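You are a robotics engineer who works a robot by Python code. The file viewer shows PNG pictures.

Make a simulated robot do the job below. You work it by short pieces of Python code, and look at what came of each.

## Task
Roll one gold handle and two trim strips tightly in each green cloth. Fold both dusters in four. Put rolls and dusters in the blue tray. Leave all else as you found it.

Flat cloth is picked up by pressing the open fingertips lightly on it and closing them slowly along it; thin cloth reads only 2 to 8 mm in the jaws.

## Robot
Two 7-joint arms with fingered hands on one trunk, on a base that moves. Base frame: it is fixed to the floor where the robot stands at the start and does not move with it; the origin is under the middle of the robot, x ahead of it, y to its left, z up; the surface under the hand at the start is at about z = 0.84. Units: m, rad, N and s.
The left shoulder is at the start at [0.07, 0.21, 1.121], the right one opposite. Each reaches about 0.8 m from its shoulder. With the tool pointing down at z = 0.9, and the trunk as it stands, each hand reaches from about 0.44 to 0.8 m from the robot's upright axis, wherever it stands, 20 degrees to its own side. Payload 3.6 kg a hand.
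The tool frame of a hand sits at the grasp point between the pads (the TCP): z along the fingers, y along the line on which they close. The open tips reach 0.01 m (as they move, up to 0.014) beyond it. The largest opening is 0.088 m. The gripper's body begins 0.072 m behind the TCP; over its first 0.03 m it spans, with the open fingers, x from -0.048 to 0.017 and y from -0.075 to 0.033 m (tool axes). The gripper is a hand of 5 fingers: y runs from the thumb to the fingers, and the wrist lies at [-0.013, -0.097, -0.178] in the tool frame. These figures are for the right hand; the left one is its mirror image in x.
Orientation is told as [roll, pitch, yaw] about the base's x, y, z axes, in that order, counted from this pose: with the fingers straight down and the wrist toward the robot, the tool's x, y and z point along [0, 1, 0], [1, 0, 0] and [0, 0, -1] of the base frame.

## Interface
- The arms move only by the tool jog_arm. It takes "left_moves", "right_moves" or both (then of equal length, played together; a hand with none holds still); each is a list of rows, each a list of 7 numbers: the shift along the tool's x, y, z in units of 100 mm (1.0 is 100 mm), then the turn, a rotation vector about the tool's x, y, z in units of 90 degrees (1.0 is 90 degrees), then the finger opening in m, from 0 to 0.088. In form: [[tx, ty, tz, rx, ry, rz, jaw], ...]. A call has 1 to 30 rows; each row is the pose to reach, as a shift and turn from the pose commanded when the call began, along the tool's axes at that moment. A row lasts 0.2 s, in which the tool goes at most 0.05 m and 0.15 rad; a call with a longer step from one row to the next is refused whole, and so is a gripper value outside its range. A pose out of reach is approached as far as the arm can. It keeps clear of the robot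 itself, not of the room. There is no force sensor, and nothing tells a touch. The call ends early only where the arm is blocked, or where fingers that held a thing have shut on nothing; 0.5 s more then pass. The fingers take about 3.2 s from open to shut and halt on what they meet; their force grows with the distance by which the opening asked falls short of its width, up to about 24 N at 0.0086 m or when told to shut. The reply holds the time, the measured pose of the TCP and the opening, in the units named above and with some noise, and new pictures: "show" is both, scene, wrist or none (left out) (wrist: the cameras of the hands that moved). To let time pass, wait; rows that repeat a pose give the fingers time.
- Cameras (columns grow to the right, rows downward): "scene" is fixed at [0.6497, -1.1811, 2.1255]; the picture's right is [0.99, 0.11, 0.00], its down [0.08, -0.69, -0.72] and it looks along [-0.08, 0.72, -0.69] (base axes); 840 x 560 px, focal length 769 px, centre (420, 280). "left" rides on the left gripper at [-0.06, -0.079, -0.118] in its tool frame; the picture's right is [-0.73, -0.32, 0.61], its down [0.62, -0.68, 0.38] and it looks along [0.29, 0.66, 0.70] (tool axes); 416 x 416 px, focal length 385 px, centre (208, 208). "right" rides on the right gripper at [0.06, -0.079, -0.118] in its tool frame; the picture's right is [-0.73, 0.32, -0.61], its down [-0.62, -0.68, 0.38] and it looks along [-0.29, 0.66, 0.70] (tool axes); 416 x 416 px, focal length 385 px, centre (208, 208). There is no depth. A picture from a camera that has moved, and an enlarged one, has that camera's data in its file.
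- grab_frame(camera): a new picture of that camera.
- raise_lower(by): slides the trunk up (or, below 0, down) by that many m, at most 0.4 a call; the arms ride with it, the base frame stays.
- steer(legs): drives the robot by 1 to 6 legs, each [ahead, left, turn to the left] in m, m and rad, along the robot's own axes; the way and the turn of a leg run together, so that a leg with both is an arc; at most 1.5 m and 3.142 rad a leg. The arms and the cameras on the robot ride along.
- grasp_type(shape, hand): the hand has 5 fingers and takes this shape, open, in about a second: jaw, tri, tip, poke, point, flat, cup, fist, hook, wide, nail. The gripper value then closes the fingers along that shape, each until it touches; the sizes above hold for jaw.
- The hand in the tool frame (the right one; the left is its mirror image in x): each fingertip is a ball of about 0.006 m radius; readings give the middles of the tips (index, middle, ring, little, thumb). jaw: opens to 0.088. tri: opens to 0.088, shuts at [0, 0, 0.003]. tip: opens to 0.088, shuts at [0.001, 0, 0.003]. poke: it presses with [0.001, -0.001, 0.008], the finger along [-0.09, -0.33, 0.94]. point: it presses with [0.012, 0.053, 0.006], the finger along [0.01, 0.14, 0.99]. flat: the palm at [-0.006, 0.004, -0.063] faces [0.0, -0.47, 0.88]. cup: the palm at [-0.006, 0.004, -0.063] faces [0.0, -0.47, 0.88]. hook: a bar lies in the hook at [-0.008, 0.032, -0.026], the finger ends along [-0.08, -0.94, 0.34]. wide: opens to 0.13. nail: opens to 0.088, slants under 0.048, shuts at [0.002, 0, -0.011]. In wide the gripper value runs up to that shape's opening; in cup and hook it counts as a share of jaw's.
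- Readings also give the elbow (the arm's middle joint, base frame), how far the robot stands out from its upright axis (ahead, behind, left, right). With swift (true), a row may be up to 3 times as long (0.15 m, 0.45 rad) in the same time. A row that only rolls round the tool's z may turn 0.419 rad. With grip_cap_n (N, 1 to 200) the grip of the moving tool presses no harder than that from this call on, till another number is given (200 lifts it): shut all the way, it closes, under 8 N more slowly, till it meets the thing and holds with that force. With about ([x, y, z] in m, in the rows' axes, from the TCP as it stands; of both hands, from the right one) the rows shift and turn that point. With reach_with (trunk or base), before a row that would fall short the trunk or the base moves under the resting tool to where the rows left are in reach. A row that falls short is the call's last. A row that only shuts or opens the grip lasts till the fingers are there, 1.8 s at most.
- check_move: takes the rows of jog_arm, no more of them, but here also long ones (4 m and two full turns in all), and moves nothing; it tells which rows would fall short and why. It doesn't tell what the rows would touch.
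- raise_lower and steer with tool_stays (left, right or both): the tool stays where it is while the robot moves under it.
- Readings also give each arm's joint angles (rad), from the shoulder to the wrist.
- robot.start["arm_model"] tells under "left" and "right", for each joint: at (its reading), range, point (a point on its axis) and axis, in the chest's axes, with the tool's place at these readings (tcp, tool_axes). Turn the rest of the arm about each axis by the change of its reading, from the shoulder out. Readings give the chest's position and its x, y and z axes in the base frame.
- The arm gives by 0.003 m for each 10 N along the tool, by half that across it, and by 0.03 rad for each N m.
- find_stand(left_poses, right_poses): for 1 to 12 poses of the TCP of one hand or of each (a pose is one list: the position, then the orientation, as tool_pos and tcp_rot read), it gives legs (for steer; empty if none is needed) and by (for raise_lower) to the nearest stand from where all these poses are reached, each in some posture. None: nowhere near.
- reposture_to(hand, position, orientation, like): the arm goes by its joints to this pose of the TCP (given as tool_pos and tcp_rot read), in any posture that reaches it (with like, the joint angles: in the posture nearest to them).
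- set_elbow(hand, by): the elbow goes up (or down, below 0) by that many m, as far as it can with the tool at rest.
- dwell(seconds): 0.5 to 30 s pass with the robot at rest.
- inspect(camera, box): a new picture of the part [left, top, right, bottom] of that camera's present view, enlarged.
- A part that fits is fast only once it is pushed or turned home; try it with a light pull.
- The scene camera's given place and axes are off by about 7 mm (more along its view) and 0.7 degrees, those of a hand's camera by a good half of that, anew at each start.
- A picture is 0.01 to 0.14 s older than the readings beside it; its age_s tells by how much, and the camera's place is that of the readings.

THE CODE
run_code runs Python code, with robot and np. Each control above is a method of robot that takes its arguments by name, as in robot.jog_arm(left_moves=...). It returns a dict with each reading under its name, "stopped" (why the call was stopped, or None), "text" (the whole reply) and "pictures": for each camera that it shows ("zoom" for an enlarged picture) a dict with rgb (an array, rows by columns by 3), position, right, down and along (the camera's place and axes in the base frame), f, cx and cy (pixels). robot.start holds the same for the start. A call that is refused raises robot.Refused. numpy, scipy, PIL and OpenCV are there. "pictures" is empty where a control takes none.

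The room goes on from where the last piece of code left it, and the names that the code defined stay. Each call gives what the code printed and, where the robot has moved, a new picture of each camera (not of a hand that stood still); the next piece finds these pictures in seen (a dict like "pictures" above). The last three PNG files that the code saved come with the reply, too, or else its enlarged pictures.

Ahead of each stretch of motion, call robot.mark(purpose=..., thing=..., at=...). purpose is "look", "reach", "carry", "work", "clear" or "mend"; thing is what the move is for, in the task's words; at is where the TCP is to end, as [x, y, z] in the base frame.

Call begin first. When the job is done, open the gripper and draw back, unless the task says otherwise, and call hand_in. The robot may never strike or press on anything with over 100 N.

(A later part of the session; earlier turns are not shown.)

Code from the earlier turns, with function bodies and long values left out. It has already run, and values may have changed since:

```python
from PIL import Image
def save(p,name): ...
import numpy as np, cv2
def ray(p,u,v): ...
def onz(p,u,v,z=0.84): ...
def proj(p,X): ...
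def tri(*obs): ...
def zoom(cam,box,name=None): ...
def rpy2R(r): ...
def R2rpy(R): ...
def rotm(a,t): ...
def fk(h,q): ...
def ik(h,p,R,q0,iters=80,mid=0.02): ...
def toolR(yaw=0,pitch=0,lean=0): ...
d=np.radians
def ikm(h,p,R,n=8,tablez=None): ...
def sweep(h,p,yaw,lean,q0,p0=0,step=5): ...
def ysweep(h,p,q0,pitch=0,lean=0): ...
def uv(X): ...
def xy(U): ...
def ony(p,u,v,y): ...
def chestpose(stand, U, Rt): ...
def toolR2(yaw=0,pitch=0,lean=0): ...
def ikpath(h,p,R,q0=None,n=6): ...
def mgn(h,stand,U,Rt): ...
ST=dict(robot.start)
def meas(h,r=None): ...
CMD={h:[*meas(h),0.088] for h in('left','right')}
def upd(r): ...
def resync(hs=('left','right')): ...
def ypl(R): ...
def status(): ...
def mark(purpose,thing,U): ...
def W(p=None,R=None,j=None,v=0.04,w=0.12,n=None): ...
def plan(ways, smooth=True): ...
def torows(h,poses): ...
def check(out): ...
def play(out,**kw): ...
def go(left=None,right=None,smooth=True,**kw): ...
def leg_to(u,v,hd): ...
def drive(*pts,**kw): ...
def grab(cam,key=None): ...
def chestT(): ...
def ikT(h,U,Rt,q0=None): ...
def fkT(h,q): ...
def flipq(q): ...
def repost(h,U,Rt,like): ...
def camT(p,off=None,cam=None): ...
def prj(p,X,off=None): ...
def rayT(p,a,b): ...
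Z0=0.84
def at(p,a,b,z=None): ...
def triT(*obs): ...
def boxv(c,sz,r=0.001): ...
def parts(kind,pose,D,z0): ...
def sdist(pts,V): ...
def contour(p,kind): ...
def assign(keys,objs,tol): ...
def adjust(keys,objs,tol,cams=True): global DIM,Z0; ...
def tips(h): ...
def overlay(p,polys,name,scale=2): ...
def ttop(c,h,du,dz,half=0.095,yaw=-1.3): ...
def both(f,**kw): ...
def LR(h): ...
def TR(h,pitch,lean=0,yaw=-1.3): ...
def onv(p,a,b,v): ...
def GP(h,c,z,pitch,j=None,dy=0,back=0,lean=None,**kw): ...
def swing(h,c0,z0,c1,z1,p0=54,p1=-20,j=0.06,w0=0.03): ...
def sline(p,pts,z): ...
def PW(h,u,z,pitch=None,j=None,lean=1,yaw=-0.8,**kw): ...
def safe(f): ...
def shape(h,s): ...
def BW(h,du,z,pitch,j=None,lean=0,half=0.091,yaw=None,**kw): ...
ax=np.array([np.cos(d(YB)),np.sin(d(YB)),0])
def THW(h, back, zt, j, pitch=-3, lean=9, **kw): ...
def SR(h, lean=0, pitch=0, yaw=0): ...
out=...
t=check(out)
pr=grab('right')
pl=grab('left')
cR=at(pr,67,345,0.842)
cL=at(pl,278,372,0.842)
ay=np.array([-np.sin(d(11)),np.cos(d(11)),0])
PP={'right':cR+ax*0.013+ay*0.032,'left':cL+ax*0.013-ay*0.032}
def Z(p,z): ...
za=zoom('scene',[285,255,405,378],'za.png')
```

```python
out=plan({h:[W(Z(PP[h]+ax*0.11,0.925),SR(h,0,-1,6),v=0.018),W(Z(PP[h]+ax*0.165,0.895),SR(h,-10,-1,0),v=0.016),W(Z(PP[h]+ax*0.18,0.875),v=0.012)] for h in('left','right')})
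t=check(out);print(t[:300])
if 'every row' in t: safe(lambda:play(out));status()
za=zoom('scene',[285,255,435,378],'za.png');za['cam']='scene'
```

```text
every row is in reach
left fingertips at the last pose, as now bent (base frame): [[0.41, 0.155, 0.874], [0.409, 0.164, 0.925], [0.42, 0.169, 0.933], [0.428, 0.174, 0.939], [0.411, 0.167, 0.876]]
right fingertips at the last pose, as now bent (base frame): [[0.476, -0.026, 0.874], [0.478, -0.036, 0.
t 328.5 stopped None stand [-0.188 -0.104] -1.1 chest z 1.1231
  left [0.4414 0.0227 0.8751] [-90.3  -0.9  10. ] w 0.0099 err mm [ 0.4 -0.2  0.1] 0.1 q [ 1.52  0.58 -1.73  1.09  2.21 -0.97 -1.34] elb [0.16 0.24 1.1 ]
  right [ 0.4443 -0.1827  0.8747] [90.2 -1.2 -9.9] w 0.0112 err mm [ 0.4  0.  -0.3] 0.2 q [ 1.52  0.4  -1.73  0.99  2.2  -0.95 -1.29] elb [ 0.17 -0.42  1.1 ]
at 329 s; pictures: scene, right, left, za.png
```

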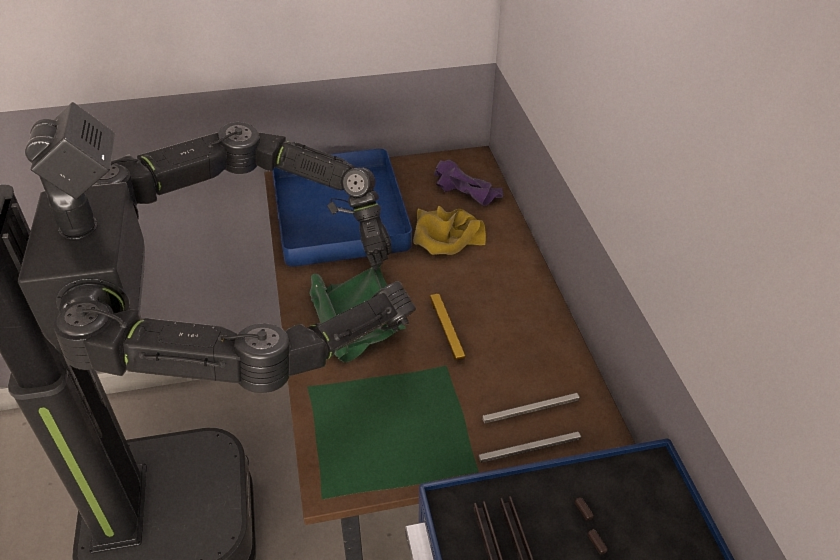

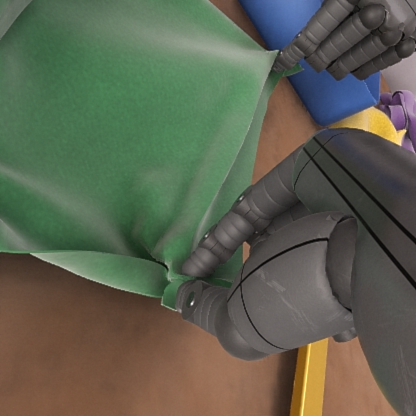

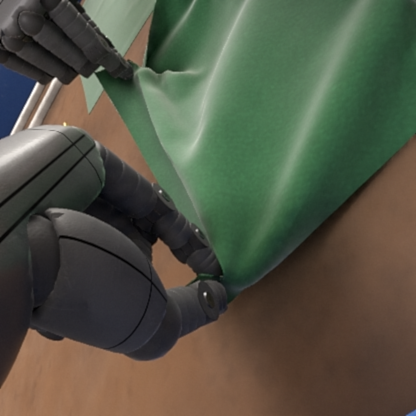

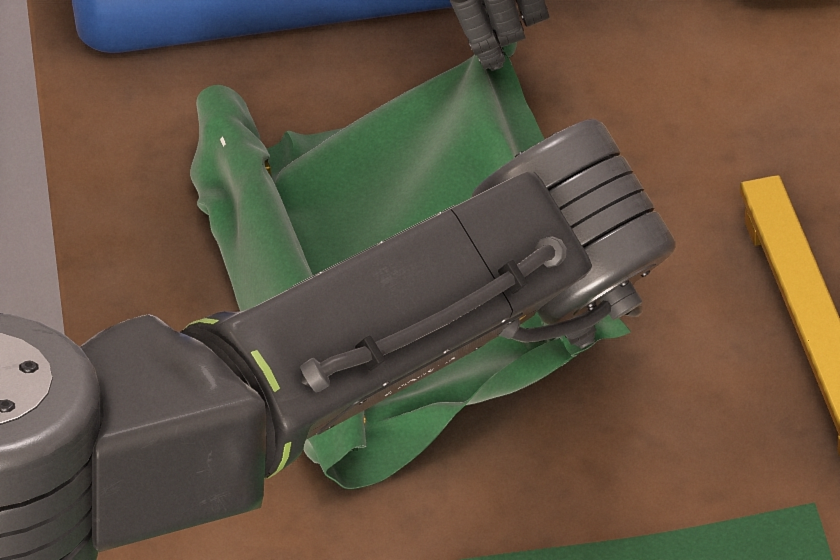

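```python
both(lambda h:[W(CMD[h][0]+[-0.002,0,-0.017],v=0.008),W(j=0.03,n=1)])
both(lambda h:[W(CMD[h][0]+[0,-0.005*LR(h),0.035],v=0.018),W([0.30,0.035 if h=='left' else -0.27,0.915],SR(h,0,-1,8),v=0.035)])
za=zoom('scene',[285,255,435,378],'za.png');za['cam']='scene'
```

```text
at 334 s; pictures: scene, right, left, za.png
```

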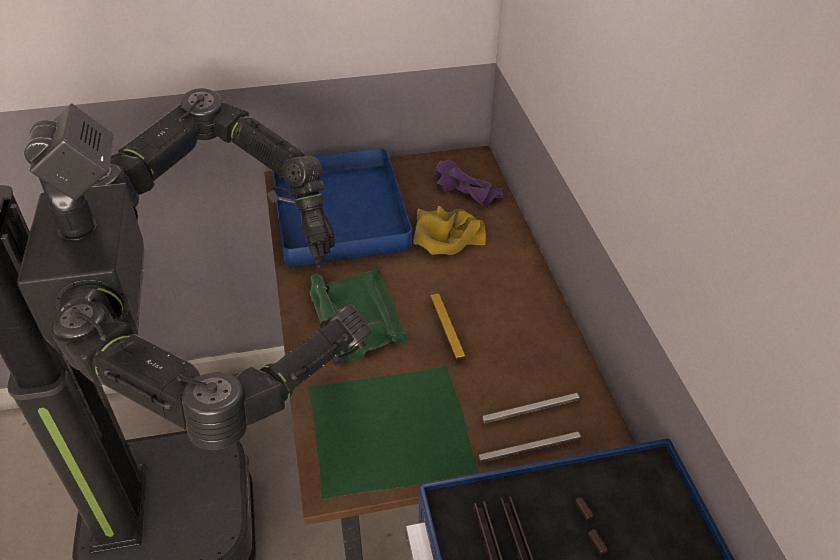

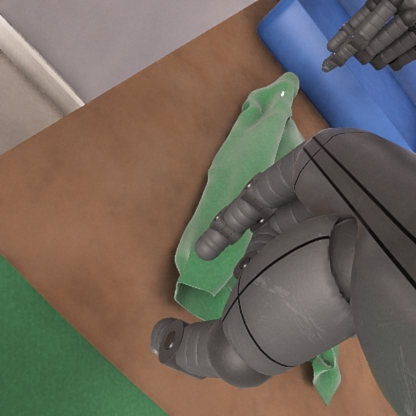

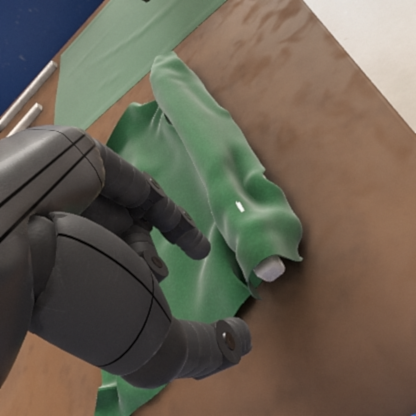

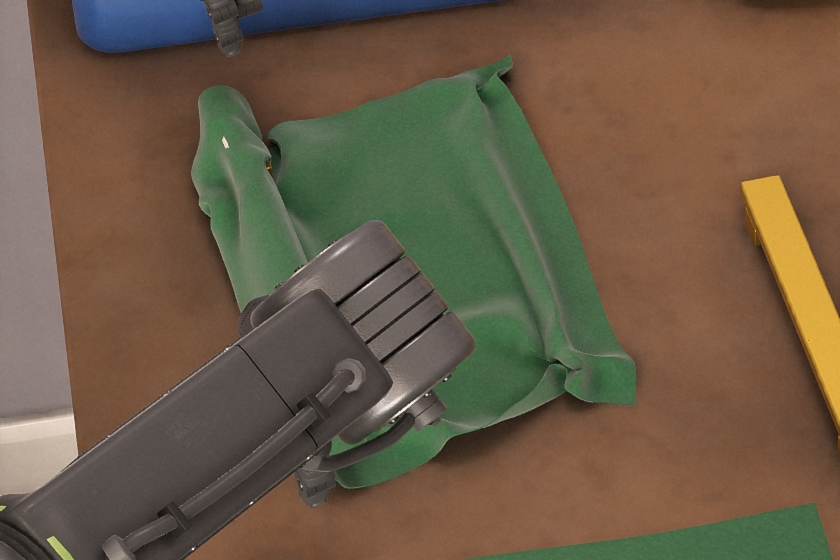

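```python
zb=zoom('left',[140,40,320,320],'zb.png');zb['cam']='left'
zc=zoom('scene',[300,268,352,312],'zc.png');zc['cam']='scene'
zd=zoom('right',[150,200,290,340],'zd.png');zd['cam']='right'
```

```text
at 334 s; pictures: zb.png, zc.png, zd.png
```

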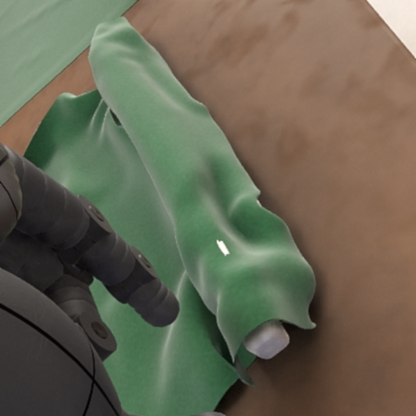

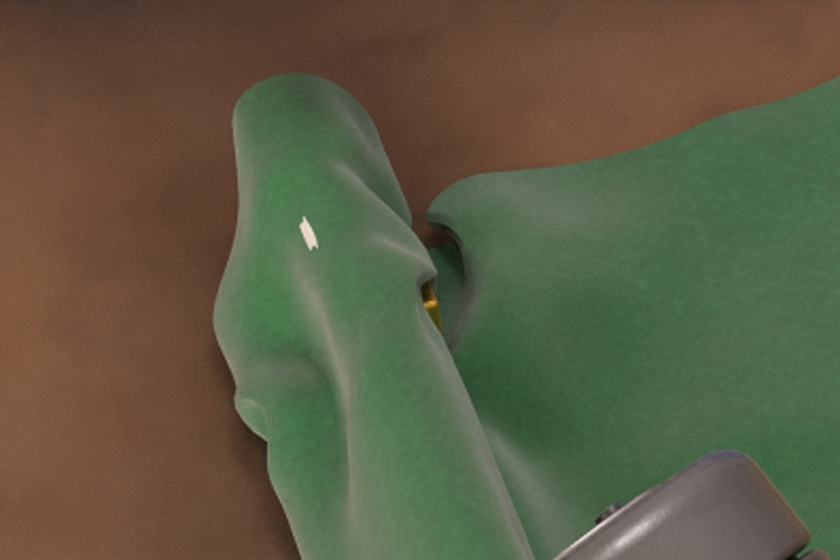

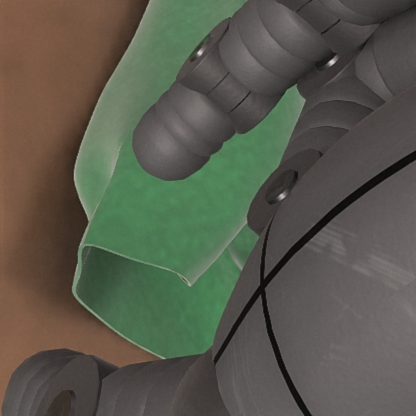

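```python
print('R corner',[at(zd,190,285,z) for z in(0.86,0.87)],'R rear top',at(zd,85,245,0.865),'R rear bottom',at(zd,78,295,0.845))
print('tri R',triT((zd,190,285),(zb,98,28)),triT((zd,85,245),(zb,124,18)))
print('speck',triT((zb,223,247),(zc,309,233)))
print('L top edge',triT((zb,262,320),(zc,295,74)),'strip end',at(zb,268,340,0.847),'L front corner',at(zb,250,383,0.845),'L rear',at(zb,313,325,0.845))
print('gold',at(zc,430,300,0.85))
```

```text
R corner [array([ 0.3367, -0.2279,  0.86  ]), array([ 0.3317, -0.2355,  0.87  ])] R rear top [ 0.3119 -0.242   0.865 ] R rear bottom [ 0.3235 -0.2377  0.845 ]
tri R (array([ 0.3309, -0.2347,  0.8683]), [0.0015, 0.0015]) (array([ 0.3141, -0.2378,  0.8591]), [0.0001, 0.0001])
speck (array([ 0.2923, -0.0199,  0.8768]), [0.001, 0.001])
L top edge (array([0.2907, 0.0169, 0.8805]), [0.0033, 0.0033]) strip end [0.3013 0.0051 0.847 ] L front corner [0.3149 0.0159 0.845 ] L rear [0.2837 0.0077 0.845 ]
gold [ 0.3122 -0.0153  0.85  ]
at 334 s; pictures: none, as the robot has not moved
```

```python
mark('mend','green cloth',[0.323,-0.226,0.861])
PP={'right':np.array([0.323,-0.226,0.861]),'left':np.array([0.294,0.004,0.8795])}
Rk={'right':toolR2(11,0,8),'left':toolR2(8,0,-8)}
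out=plan({h:[W(Z(PP[h],0.905),Rk[h],0.036,w=0.14),W(PP[h],v=0.012)] for h in('left','right')})
t=check(out);print(t[:100]);play(out)
both(lambda h:[W(j=0.0,n=1),W(n=1)],grip_cap_n=12)
print(ST['left_grip_width'],ST['right_grip_width'])
safe(lambda:go(right=[W([0.31,-0.224,0.90],v=0.01),W([0.285,-0.226,0.91],v=0.012)],left=[W([0.288,0.003,0.897],v=0.01),W([0.262,0.0,0.905],v=0.012)]))
status()
za=zoom('scene',[285,255,435,378],'za.png');za['cam']='scene'
```

```text
every row is in reach
left fingertips at the last pose, as now bent (base frame): [[0.297, 0.106, 0.
0.0 0.0
t 343.1 stopped None stand [-0.188 -0.104] -1.1 chest z 1.1224
  left [0.2621 0.0002 0.9052] [ 7.9  0.1 -8. ] w 0.0 err mm [0.1 0.2 0.2] 0.1 q [ 1.82  0.8  -2.    2.33  0.83 -1.28  1.92] elb [0.12 0.3  1.17]
  right [ 0.2851 -0.2263  0.9103] [11.  -0.1  7.8] w 0.0 err mm [ 0.1 -0.3  0.3] 0.2 q [ 1.89  0.85 -2.07  2.2   0.94 -0.91  1.45] elb [ 0.08 -0.54  1.18]
at 343 s; pictures: scene, right, left, za.png
```

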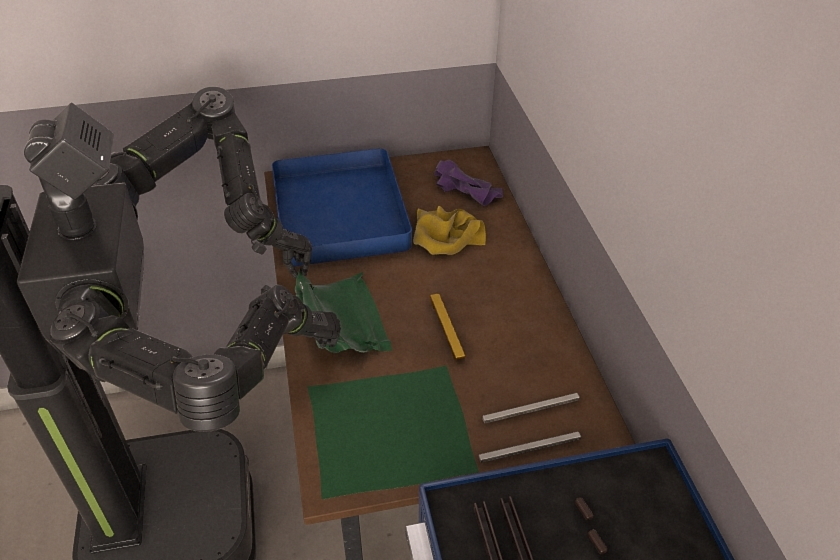

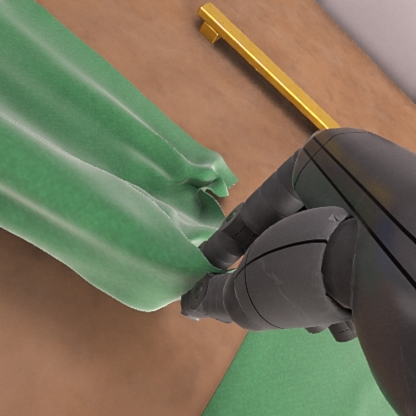

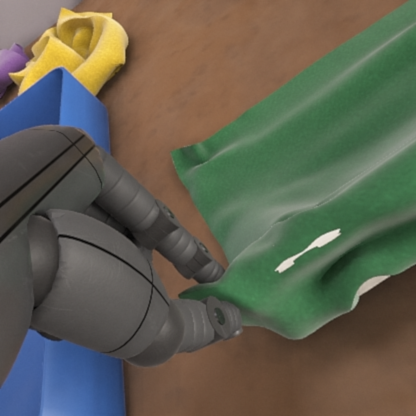

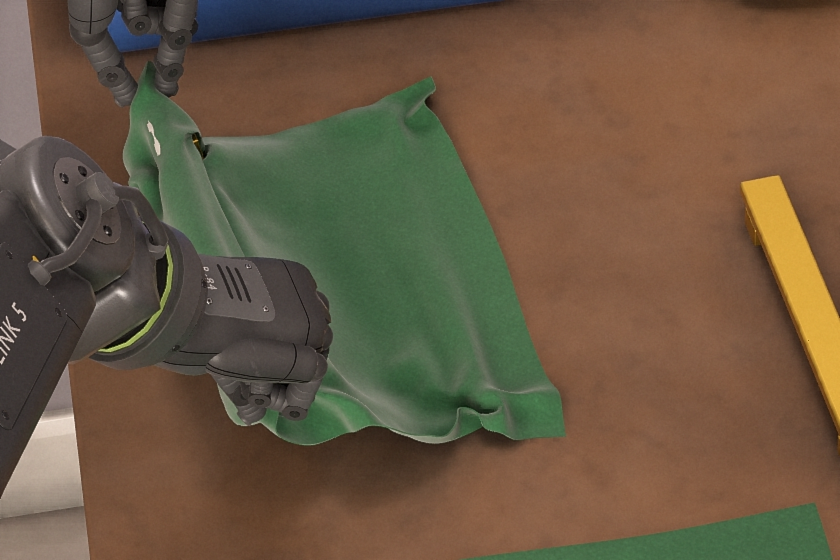

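```python
zb=zoom('left',[200,150,416,366],'zb.png');zb['cam']='left'
zc=zoom('scene',[288,262,345,312],'zc.png');zc['cam']='scene'
zd=zoom('scene',[300,315,370,365],'zd.png');zd['cam']='scene'
print(triT((zb,(310-200)*416/216,(250-150)*416/216),(za,155,138)))
```

```text
(array([ 0.2558, -0.0408,  0.9068]), [0.0002, 0.0002])
at 344 s; pictures: zb.png, zc.png, zd.png
```

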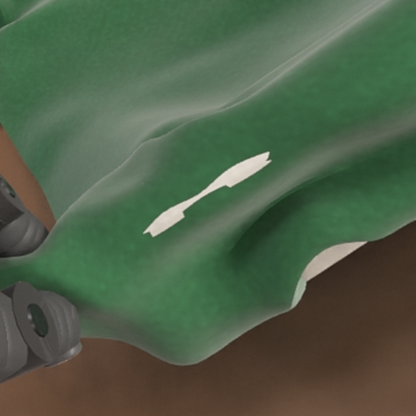

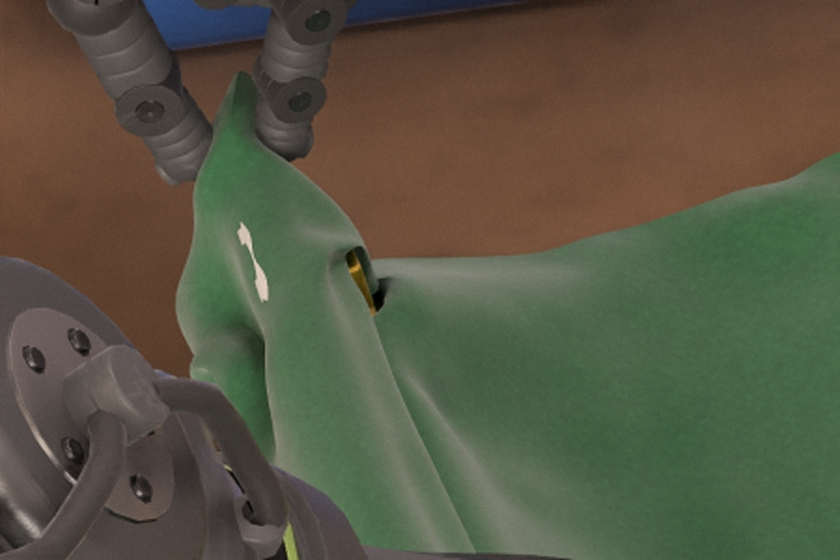

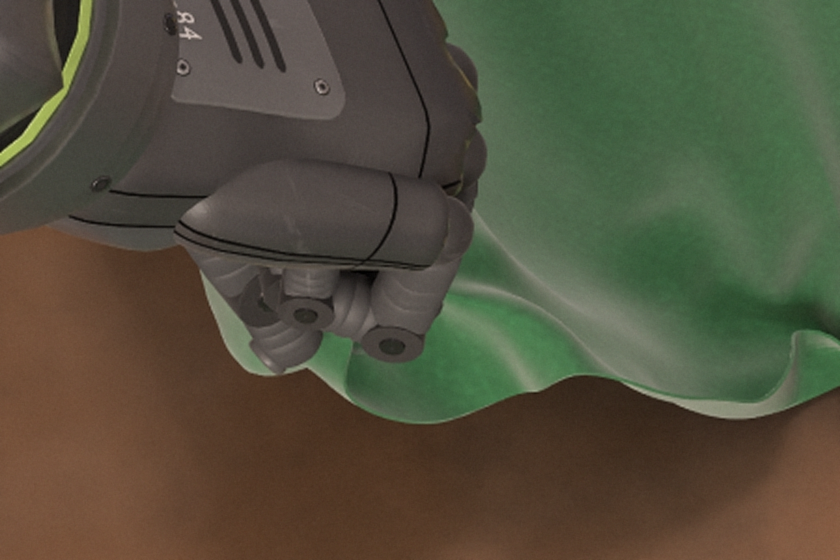

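```python
mark('look','green cloth',[0.36,-0.22,0.945])
out=plan({'right':[W([0.362,-0.222,0.945],toolR2(0,-35,12),v=0.012,w=0.08)],'left':[W([0.358,0.004,0.94],toolR2(0,-35,-12),v=0.012,w=0.08)]})
t=check(out);print(t[:300])
if 'every row' in t: safe(lambda:play(out));status()
za=zoom('scene',[300,245,420,365],'za.png');za['cam']='scene'
```

```text
every row is in reach
left fingertips at the last pose, as now bent (base frame): [[0.345, 0.118, 0.94], [0.306, 0.125, 0.977], [0.298, 0.138, 0.978], [0.293, 0.147, 0.979], [0.329, 0.115, 0.93]]
right fingertips at the last pose, as now bent (base frame): [[0.414, -0.093, 0.943], [0.392, -0.121, 0.
t 345.9 stopped None stand [-0.188 -0.104] -1.1 chest z 1.1234
  left [0.3578 0.0042 0.94  ] [  0.1 -34.9 -11.8] w 0.0 err mm [-0.2  0.2  0. ] 0.3 q [ 1.7   0.86 -2.07  2.24 -0.02 -1.17  2.03] elb [0.11 0.31 1.14]
  right [ 0.3616 -0.2218  0.945 ] [  0.2 -34.9  11.8] w 0.0 err mm [-0.4  0.2  0. ] 0.2 q [ 1.61  0.86 -1.95  2.2   0.   -1.11  1.94] elb [ 0.09 -0.53  1.12]
at 346 s; pictures: scene, right, left, za.png
```

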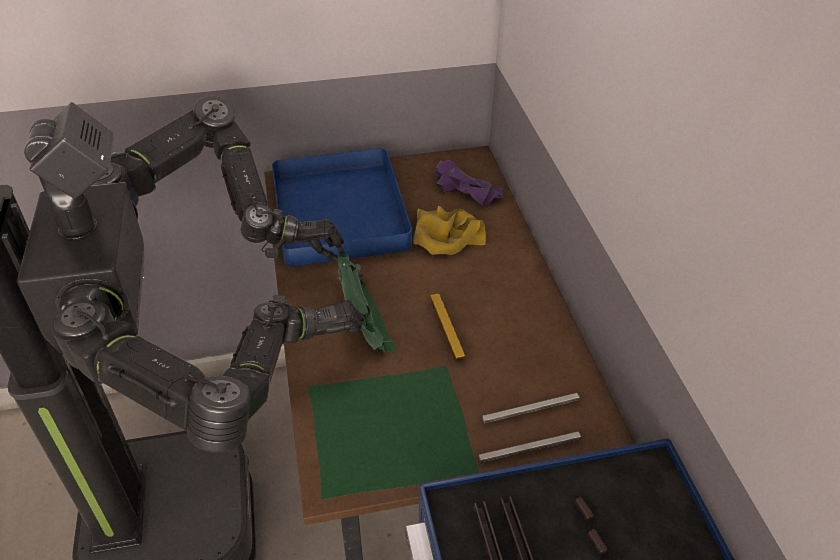

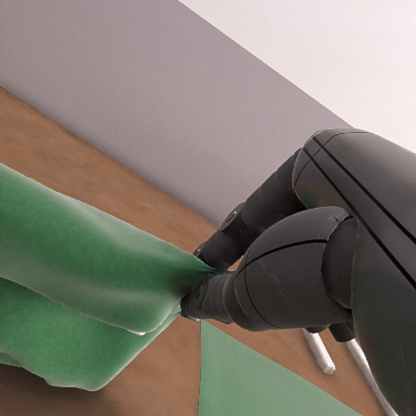

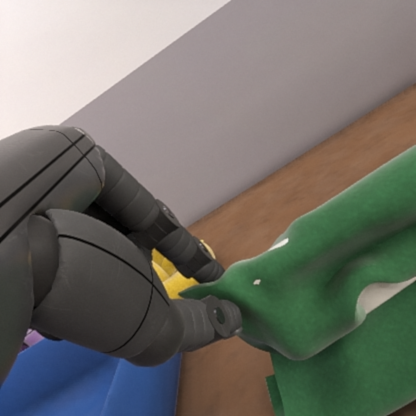

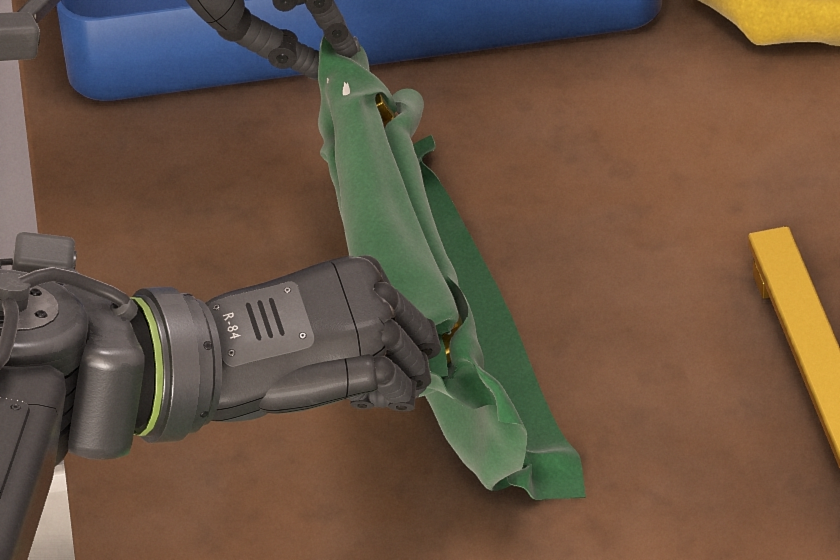

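```python
zb=zoom('scene',[338,250,378,280],'zb.png');zb['cam']='scene'
zc=zoom('scene',[352,298,397,355],'zc.png');zc['cam']='scene'
zd=zoom('left',[230,170,416,380],'zd.png');zd['cam']='left'
```

```text
at 346 s; pictures: zb.png, zc.png, zd.png
```

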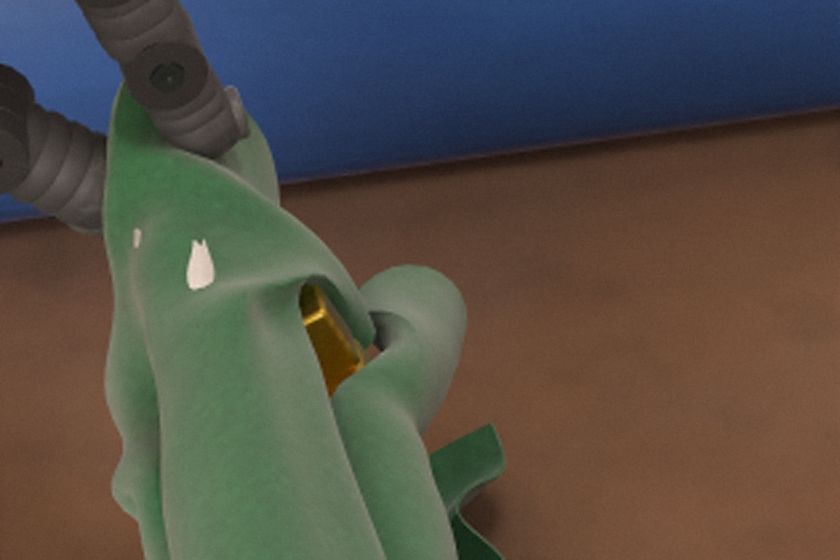

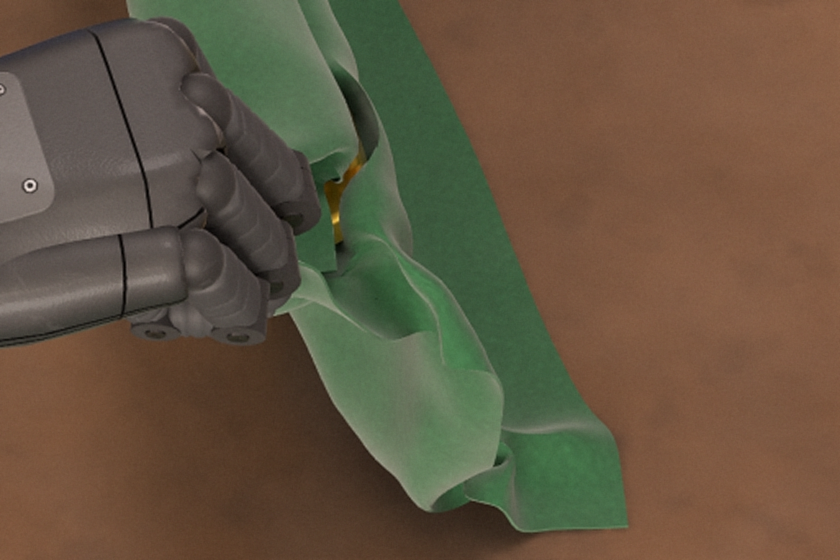

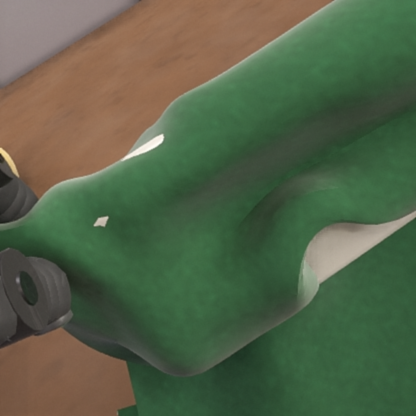

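```python
mark('mend','green cloth',[0.31,-0.222,0.88])
safe(lambda:go(right=[W([0.335,-0.222,0.905],toolR2(0,-18,10),v=0.012),W([0.315,-0.222,0.878],toolR2(0,-5,8),v=0.009)],left=[W([0.335,0.004,0.905],toolR2(0,-18,-10),v=0.012),W([0.315,0.004,0.878],toolR2(0,-5,-8),v=0.009)]))
mark('clear','green cloth',[0.30,-0.27,0.91])
both(lambda h:[W(j=0.035,n=1)])
out=plan({'right':[W([0.315,-0.23,0.905],v=0.014),W([0.32,-0.275,0.905],SR('right',0,-15,-8),w=0.14)],'left':[W([0.315,0.01,0.91],v=0.014),W([0.32,0.045,0.91],SR('left',0,-15,8),w=0.14)]})
t=check(out);print(t[:200])
if 'every row' in t: safe(lambda:play(out));status()
za=zoom('scene',[295,255,415,370],'za.png');za['cam']='scene'
```

```text
every row is in reach
left fingertips at the last pose, as now bent (base frame): [[0.3, 0.123, 0.914], [0.29, 0.159, 0.948], [0.3, 0.17, 0.953], [0.308, 0.176, 0.959], [0.279, 0.164, 0.901]]
right fi
t 353.2 stopped None stand [-0.188 -0.104] -1.1 chest z 1.1232
  left [0.32   0.0451 0.9108] [-81.9 -15.3  -0.1] w 0.0353 err mm [0.  0.1 0.8] 0.3 q [ 1.54  1.02 -1.74  1.69  2.36 -0.81 -1.15] elb [0.07 0.35 1.11]
  right [ 0.3193 -0.275   0.9054] [ 81.7 -15.4   0. ] w 0.035 err mm [-0.7 -0.   0.4] 0.5 q [ 1.5   0.99 -1.7   1.64  2.36 -0.86 -1.19] elb [ 0.06 -0.56  1.11]
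at 353 s; pictures: scene, right, left, za.png
```

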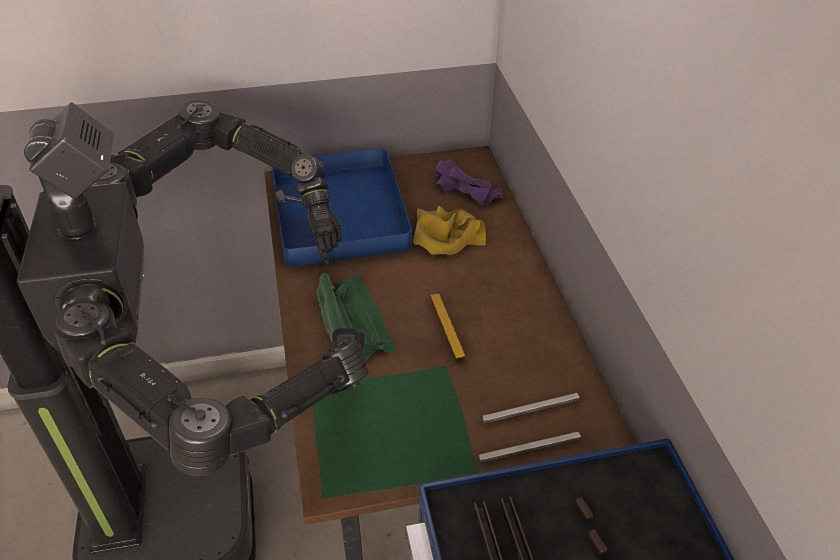

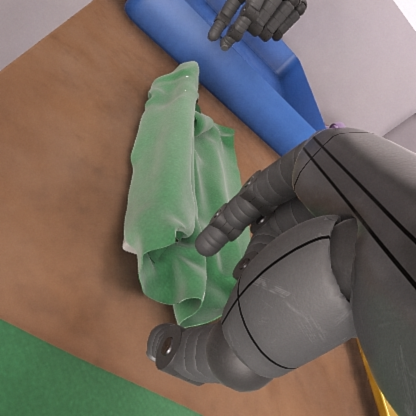

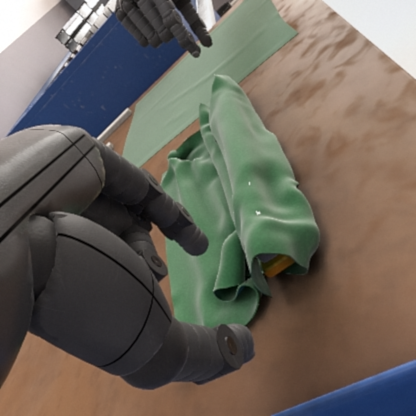

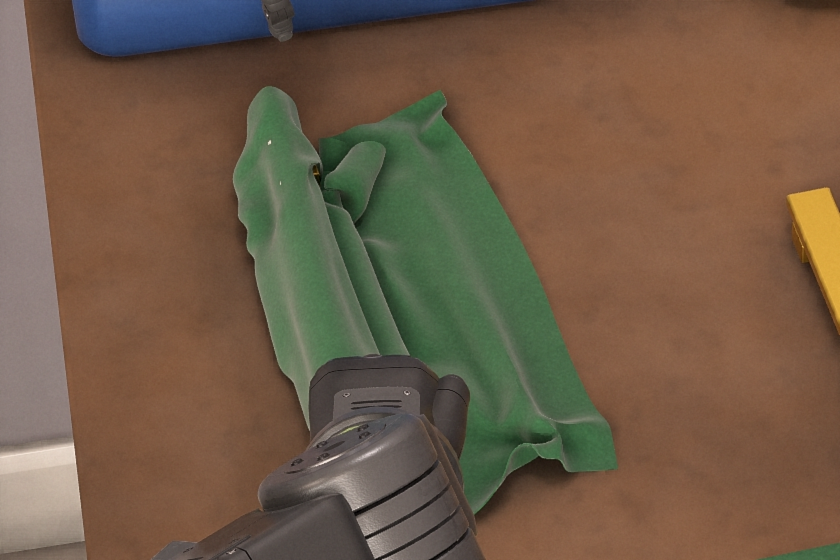

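```python
status()
```

```text
t 353.2 stopped None stand [-0.188 -0.104] -1.1 chest z 1.1232
  left [0.32   0.0451 0.9108] [-81.9 -15.3  -0.1] w 0.0353 err mm [0.  0.1 0.8] 0.3 q [ 1.54  1.02 -1.74  1.69  2.36 -0.81 -1.15] elb [0.07 0.35 1.11]
  right [ 0.3193 -0.275   0.9054] [ 81.7 -15.4   0. ] w 0.035 err mm [-0.7 -0.   0.4] 0.5 q [ 1.5   0.99 -1.7   1.64  2.36 -0.86 -1.19] elb [ 0.06 -0.56  1.11]
at 353 s; pictures: none, as the robot has not moved
```

```python
s=grab('scene','s0');save(s,'s.png')
z=zoom('scene',[285,255,435,378],'z.png')
l=grab('left','l0');r=grab('right','r0')
Image.fromarray(cv2.resize(np.hstack([l['rgb'],r['rgb']]),None,fx=2,fy=2,interpolation=cv2.INTER_CUBIC)).save('lr.png')
```

```text
at 353 s; pictures: s.png, z.png, lr.png
```

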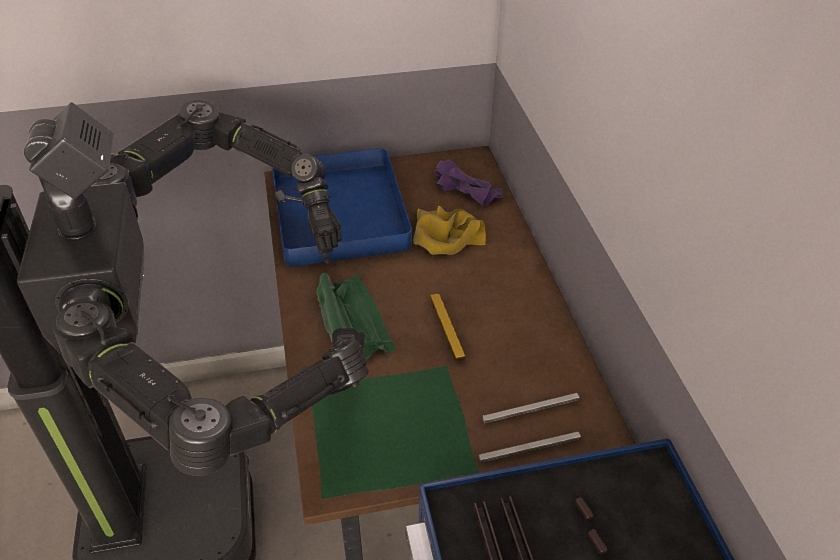

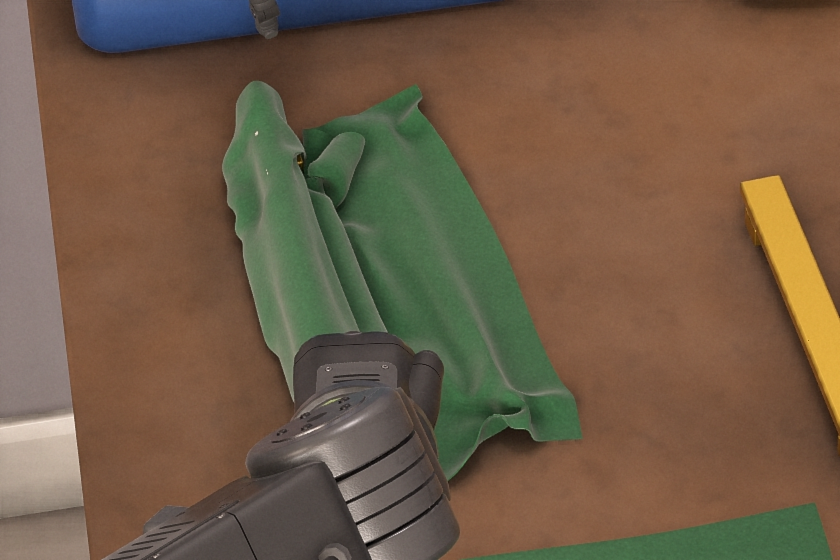

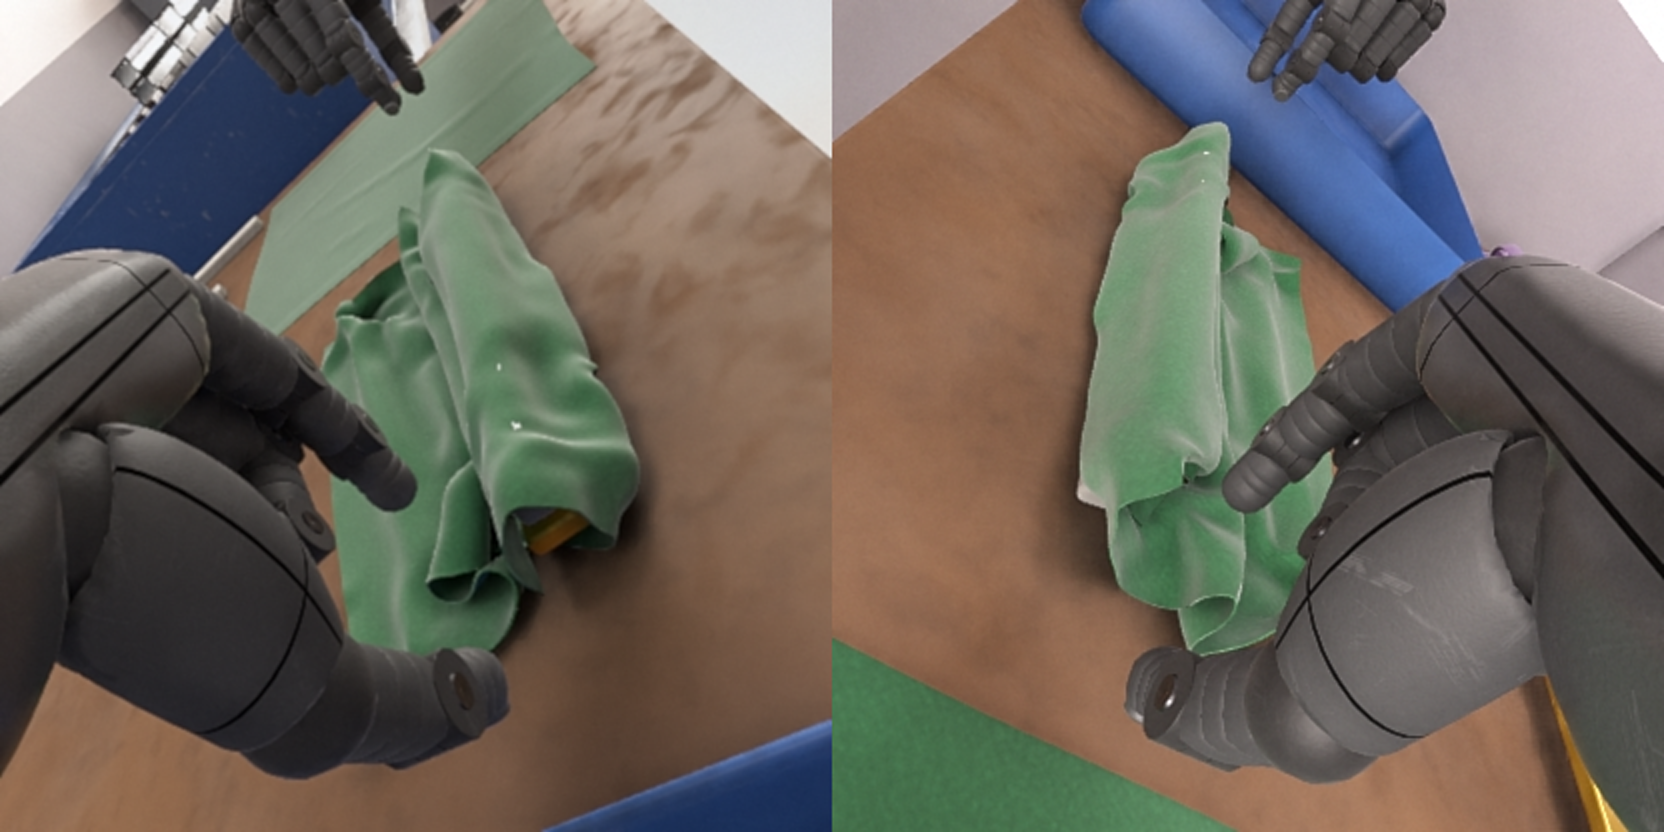

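```python
zl=zoom('left',[200,200,330,330],'zl.png');zl['cam']='left'
zr=zoom('right',[110,200,240,330],'zr.png');zr['cam']='right'
zr2=zoom('right',[110,50,260,200],'zr2.png');zr2['cam']='right'
print(zl['rgb'].shape,zr['rgb'].shape)
```

```text
(416, 416, 3) (416, 416, 3)
at 353 s; pictures: zl.png, zr.png, zr2.png
```

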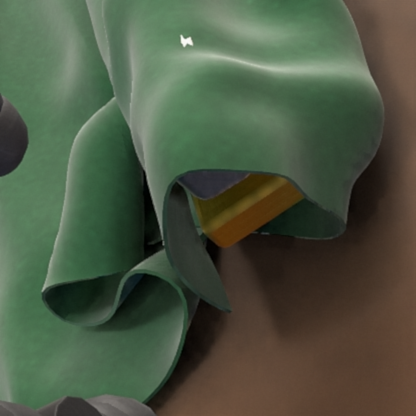

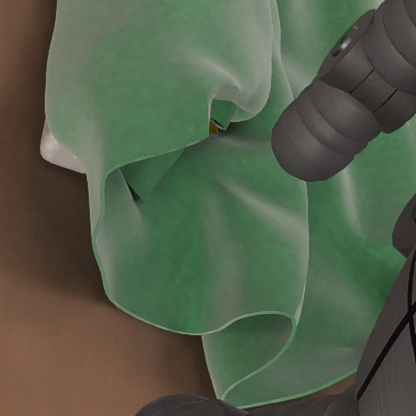

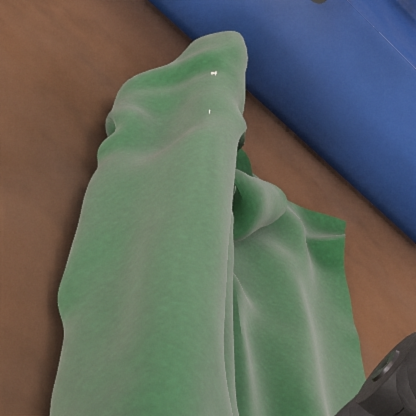

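```python
for nm,(c,r_) in dict(a=(42,152),b=(48,120),c=(85,172),d=(52,160)).items():
    print('strip',nm,at(zr,c,r_,Z0).round(4),at(zr,c,r_,Z0+0.0104).round(4))
for nm,(c,r_) in dict(tube_l=(105,300),tube_m=(200,335),curl=(295,318),base=(222,400),flapc=(108,172),hgold=(213,128)).items():
    print(nm,[at(zr,c,r_,Z0+h).round(3) for h in(0.002,0.015,0.03)])
for nm,(c,r_) in dict(h1=(222,247),h2=(303,197),h3=(288,178),h4=(210,230),top=(230,170),tr=(345,235),tl=(170,190),fl=(230,310)).items():
    print(nm,[at(zl,c,r_,Z0+h).round(3) for h in(0.0,0.01,0.02,0.035)])
z=zoom('scene',[305,262,375,332],'z.png');z['cam']='scene'
print(z['rgb'].shape)
z2=zoom('right',[115,225,165,275],'z2.png');z2['cam']='right'
```

```text
strip a [ 0.3139 -0.2144  0.8389] [ 0.3095 -0.2247  0.8493]
strip b [ 0.3132 -0.2064  0.8389] [ 0.3088 -0.2172  0.8493]
strip c [ 0.3235 -0.213   0.8389] [ 0.3184 -0.2235  0.8493]
strip d [ 0.3163 -0.2148  0.8389] [ 0.3117 -0.2251  0.8493]
tube_l [array([ 0.332, -0.239,  0.841]), array([ 0.325, -0.25 ,  0.854]), array([ 0.317, -0.263,  0.869])]
tube_m [array([ 0.353, -0.235,  0.841]), array([ 0.345, -0.247,  0.854]), array([ 0.334, -0.26 ,  0.869])]
curl [array([ 0.376, -0.219,  0.841]), array([ 0.365, -0.232,  0.854]), array([ 0.353, -0.247,  0.869])]
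base [array([ 0.36 , -0.246,  0.841]), array([ 0.351, -0.256,  0.854]), array([ 0.34 , -0.269,  0.869])]
flapc [array([ 0.327, -0.212,  0.841]), array([ 0.32 , -0.225,  0.854]), array([ 0.313, -0.24 ,  0.869])]
hgold [array([ 0.349, -0.184,  0.841]), array([ 0.341, -0.199,  0.854]), array([ 0.331, -0.217,  0.869])]
h1 [array([ 0.332, -0.008,  0.839]), array([0.327, 0.002, 0.849]), array([0.321, 0.011, 0.859]), array([0.313, 0.025, 0.874])]
h2 [array([ 0.314, -0.008,  0.839]), array([0.309, 0.001, 0.849]), array([0.305, 0.01 , 0.859]), array([0.299, 0.024, 0.874])]
h3 [array([ 0.315, -0.014,  0.839]), array([ 0.311, -0.005,  0.849]), array([0.307, 0.005, 0.859]), array([0.3  , 0.02 , 0.874])]
h4 [array([ 0.334, -0.013,  0.839]), array([ 0.328, -0.003,  0.849]), array([0.323, 0.006, 0.859]), array([0.314, 0.021, 0.874])]
top [array([ 0.327, -0.024,  0.839]), array([ 0.322, -0.014,  0.849]), array([ 0.317, -0.003,  0.859]), array([0.309, 0.012, 0.874])]
tr [array([0.308, 0.004, 0.839]), array([0.304, 0.013, 0.849]), array([0.3  , 0.021, 0.859]), array([0.294, 0.034, 0.874])]
tl [array([ 0.341, -0.028,  0.839]), array([ 0.335, -0.017,  0.849]), array([ 0.329, -0.007,  0.859]), array([0.32 , 0.009, 0.874])]
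fl [array([0.333, 0.006, 0.839]), array([0.328, 0.015, 0.849]), array([0.322, 0.023, 0.859]), array([0.314, 0.036, 0.874])]
(560, 840, 3)
at 353 s; pictures: z.png, z2.png
```

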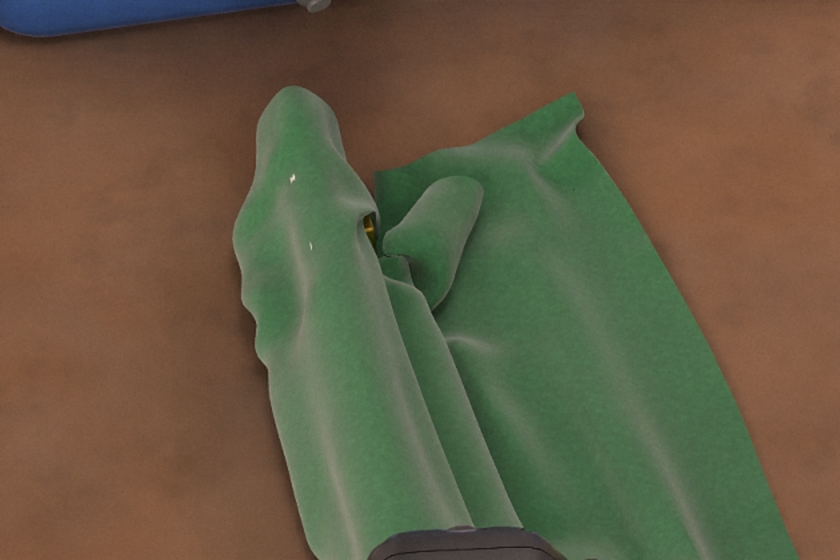

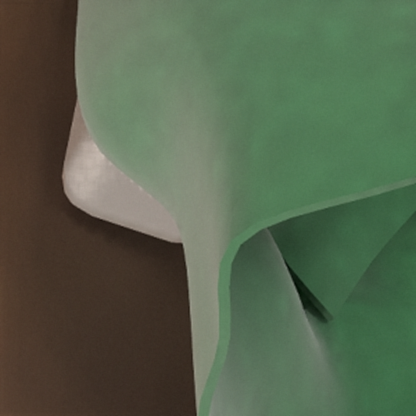

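```python
print(ST['left_fingertips']);print(ST['right_fingertips'])
for lean in(15,25,35):
    R=TR('left',0,lean,8);print(lean,(np.array(ST['left_fingertips'])@R.T).round(3).tolist(), 'wrist',(R@[0.013,-0.097,-0.178]).round(3))
o=plan({'left':[W([0.318,0.03,0.88],TR('left',0,25,8),0.006),W([0.32,0.008,0.85],None),W([0.323,-0.018,0.85],None,0.034)],
        'right':[W([0.34,-0.24,0.90],TR('right',0,5,8),0.07),W([0.345,-0.231,0.86],None),W([0.345,-0.231,0.848],None)]})
print(check(o))
```

```text
[[-0.0001, 0.0242, 0.0029], [0.007, -0.0026, -0.0402], [0.0208, -0.0064, -0.0463], [0.0306, -0.0073, -0.0519], [0.0001, -0.0239, 0.0031]]
[[-0.0002, 0.024, 0.0032], [-0.0064, -0.0035, -0.0397], [-0.0208, -0.0047, -0.0466], [-0.0307, -0.0075, -0.0528], [-0.0005, -0.0243, 0.0017]]
15 [[0.024, 0.003, -0.003], [-0.005, 0.017, 0.037], [-0.011, 0.031, 0.039], [-0.013, 0.042, 0.042], [-0.024, -0.004, -0.003]] wrist [-0.104  0.045  0.169]
25 [[0.024, 0.002, -0.003], [-0.006, 0.023, 0.033], [-0.012, 0.037, 0.033], [-0.014, 0.048, 0.034], [-0.023, -0.005, -0.003]] wrist [-0.108  0.073  0.156]
35 [[0.024, 0.002, -0.002], [-0.007, 0.028, 0.029], [-0.012, 0.042, 0.026], [-0.015, 0.053, 0.025], [-0.023, -0.005, -0.003]] wrist [-0.112  0.098  0.138]
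every row is in reach
left fingertips at the last pose, as now bent (base frame): [[0.334, 0.095, 0.848], [0.299, 0.105, 0.884], [0.29, 0.117, 0.883], [0.284, 0.127, 0.884], [0.291, 0.074, 0.848]]
right fingertips at the last pose, as now bent (base frame): [[0.421, -0.099, 0.844], [0.401, -0.121, 0.887], [0.407, -0.134, 0.893], [0.41, -0.144, 0.898], [0.379, -0.12, 0.846]]
at 353 s; pictures: scene
```

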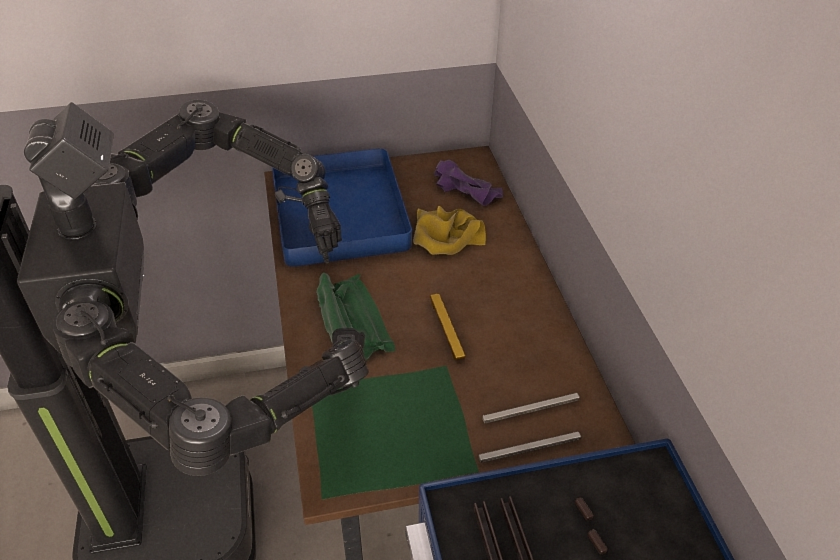

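```python
mark('mend','green cloth',[0.345,-0.231,0.8485])
RL=TR('left',0,28,8);RR=TR('right',0,5,8)
go(left=[W([0.318,0.03,0.90],RL,0.02),W([0.319,0.02,0.875],None,0.012),W([0.319,0.02,0.872],None,None,n=2),W(n=9),W(n=2)],
   right=[W([0.345,-0.235,0.895],RR,0.07),W([0.345,-0.232,0.858],None),W([0.345,-0.232,0.8485],None,n=2),W(j=0.0,n=9),W(n=2)],grip_cap_n=18)
status()
```

```text
t 362.8 stopped None stand [-0.188 -0.104] -1.1 chest z 1.1231
  left [0.319  0.0204 0.8718] [  7.9   0.  -28.3] w 0.0124 err mm [-0.   0.4 -0.2] 0.3 q [ 1.57  1.01 -1.92  2.14  0.63 -0.79  1.89] elb [0.07 0.35 1.11]
  right [ 0.3453 -0.2315  0.8488] [ 8.  -0.2  5.2] w 0.0077 err mm [0.3 0.5 0.3] 0.3 q [ 1.7   0.73 -2.05  1.92  0.84 -0.85  1.43] elb [ 0.12 -0.51  1.14]
at 363 s; pictures: scene, right, left
```

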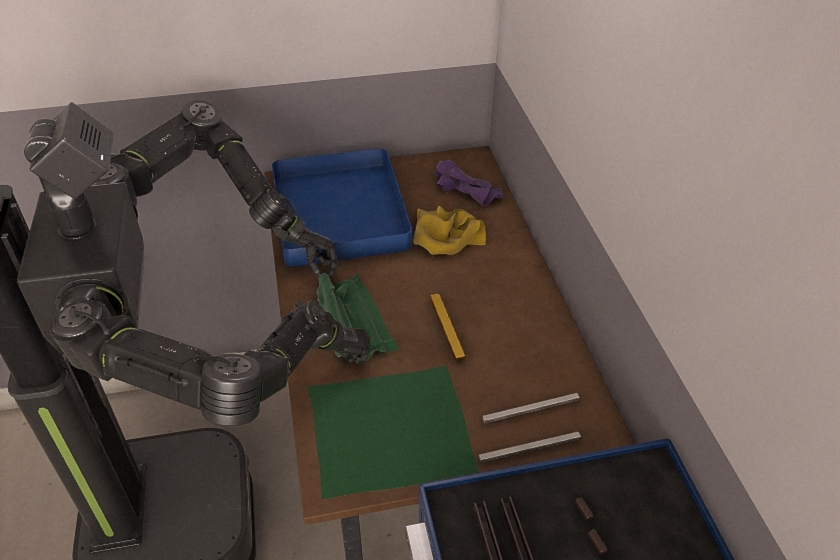

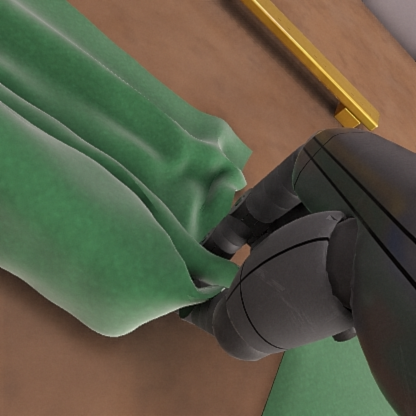

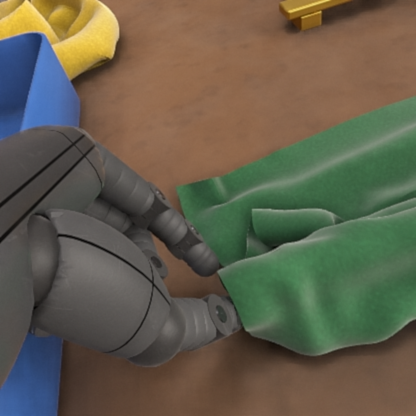

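```python
z3=zoom('scene',[305,262,375,332],'z.png');z3['cam']='scene'
zl2=zoom('left',[170,190,350,370],'zl.png');zl2['cam']='left'
print(triT((z,293,178),(zl,186,41)))
print(triT((z,292,87),(zl,230,170)))
print(at(z,368,230,Z0+0.012))
```

```text
(array([ 0.3088, -0.0167,  0.8769]), [0.001, 0.001])
(array([0.3095, 0.0174, 0.8794]), [0.0032, 0.0032])
[ 0.3281 -0.0169  0.8509]
at 365 s; pictures: z.png, zl.png
```

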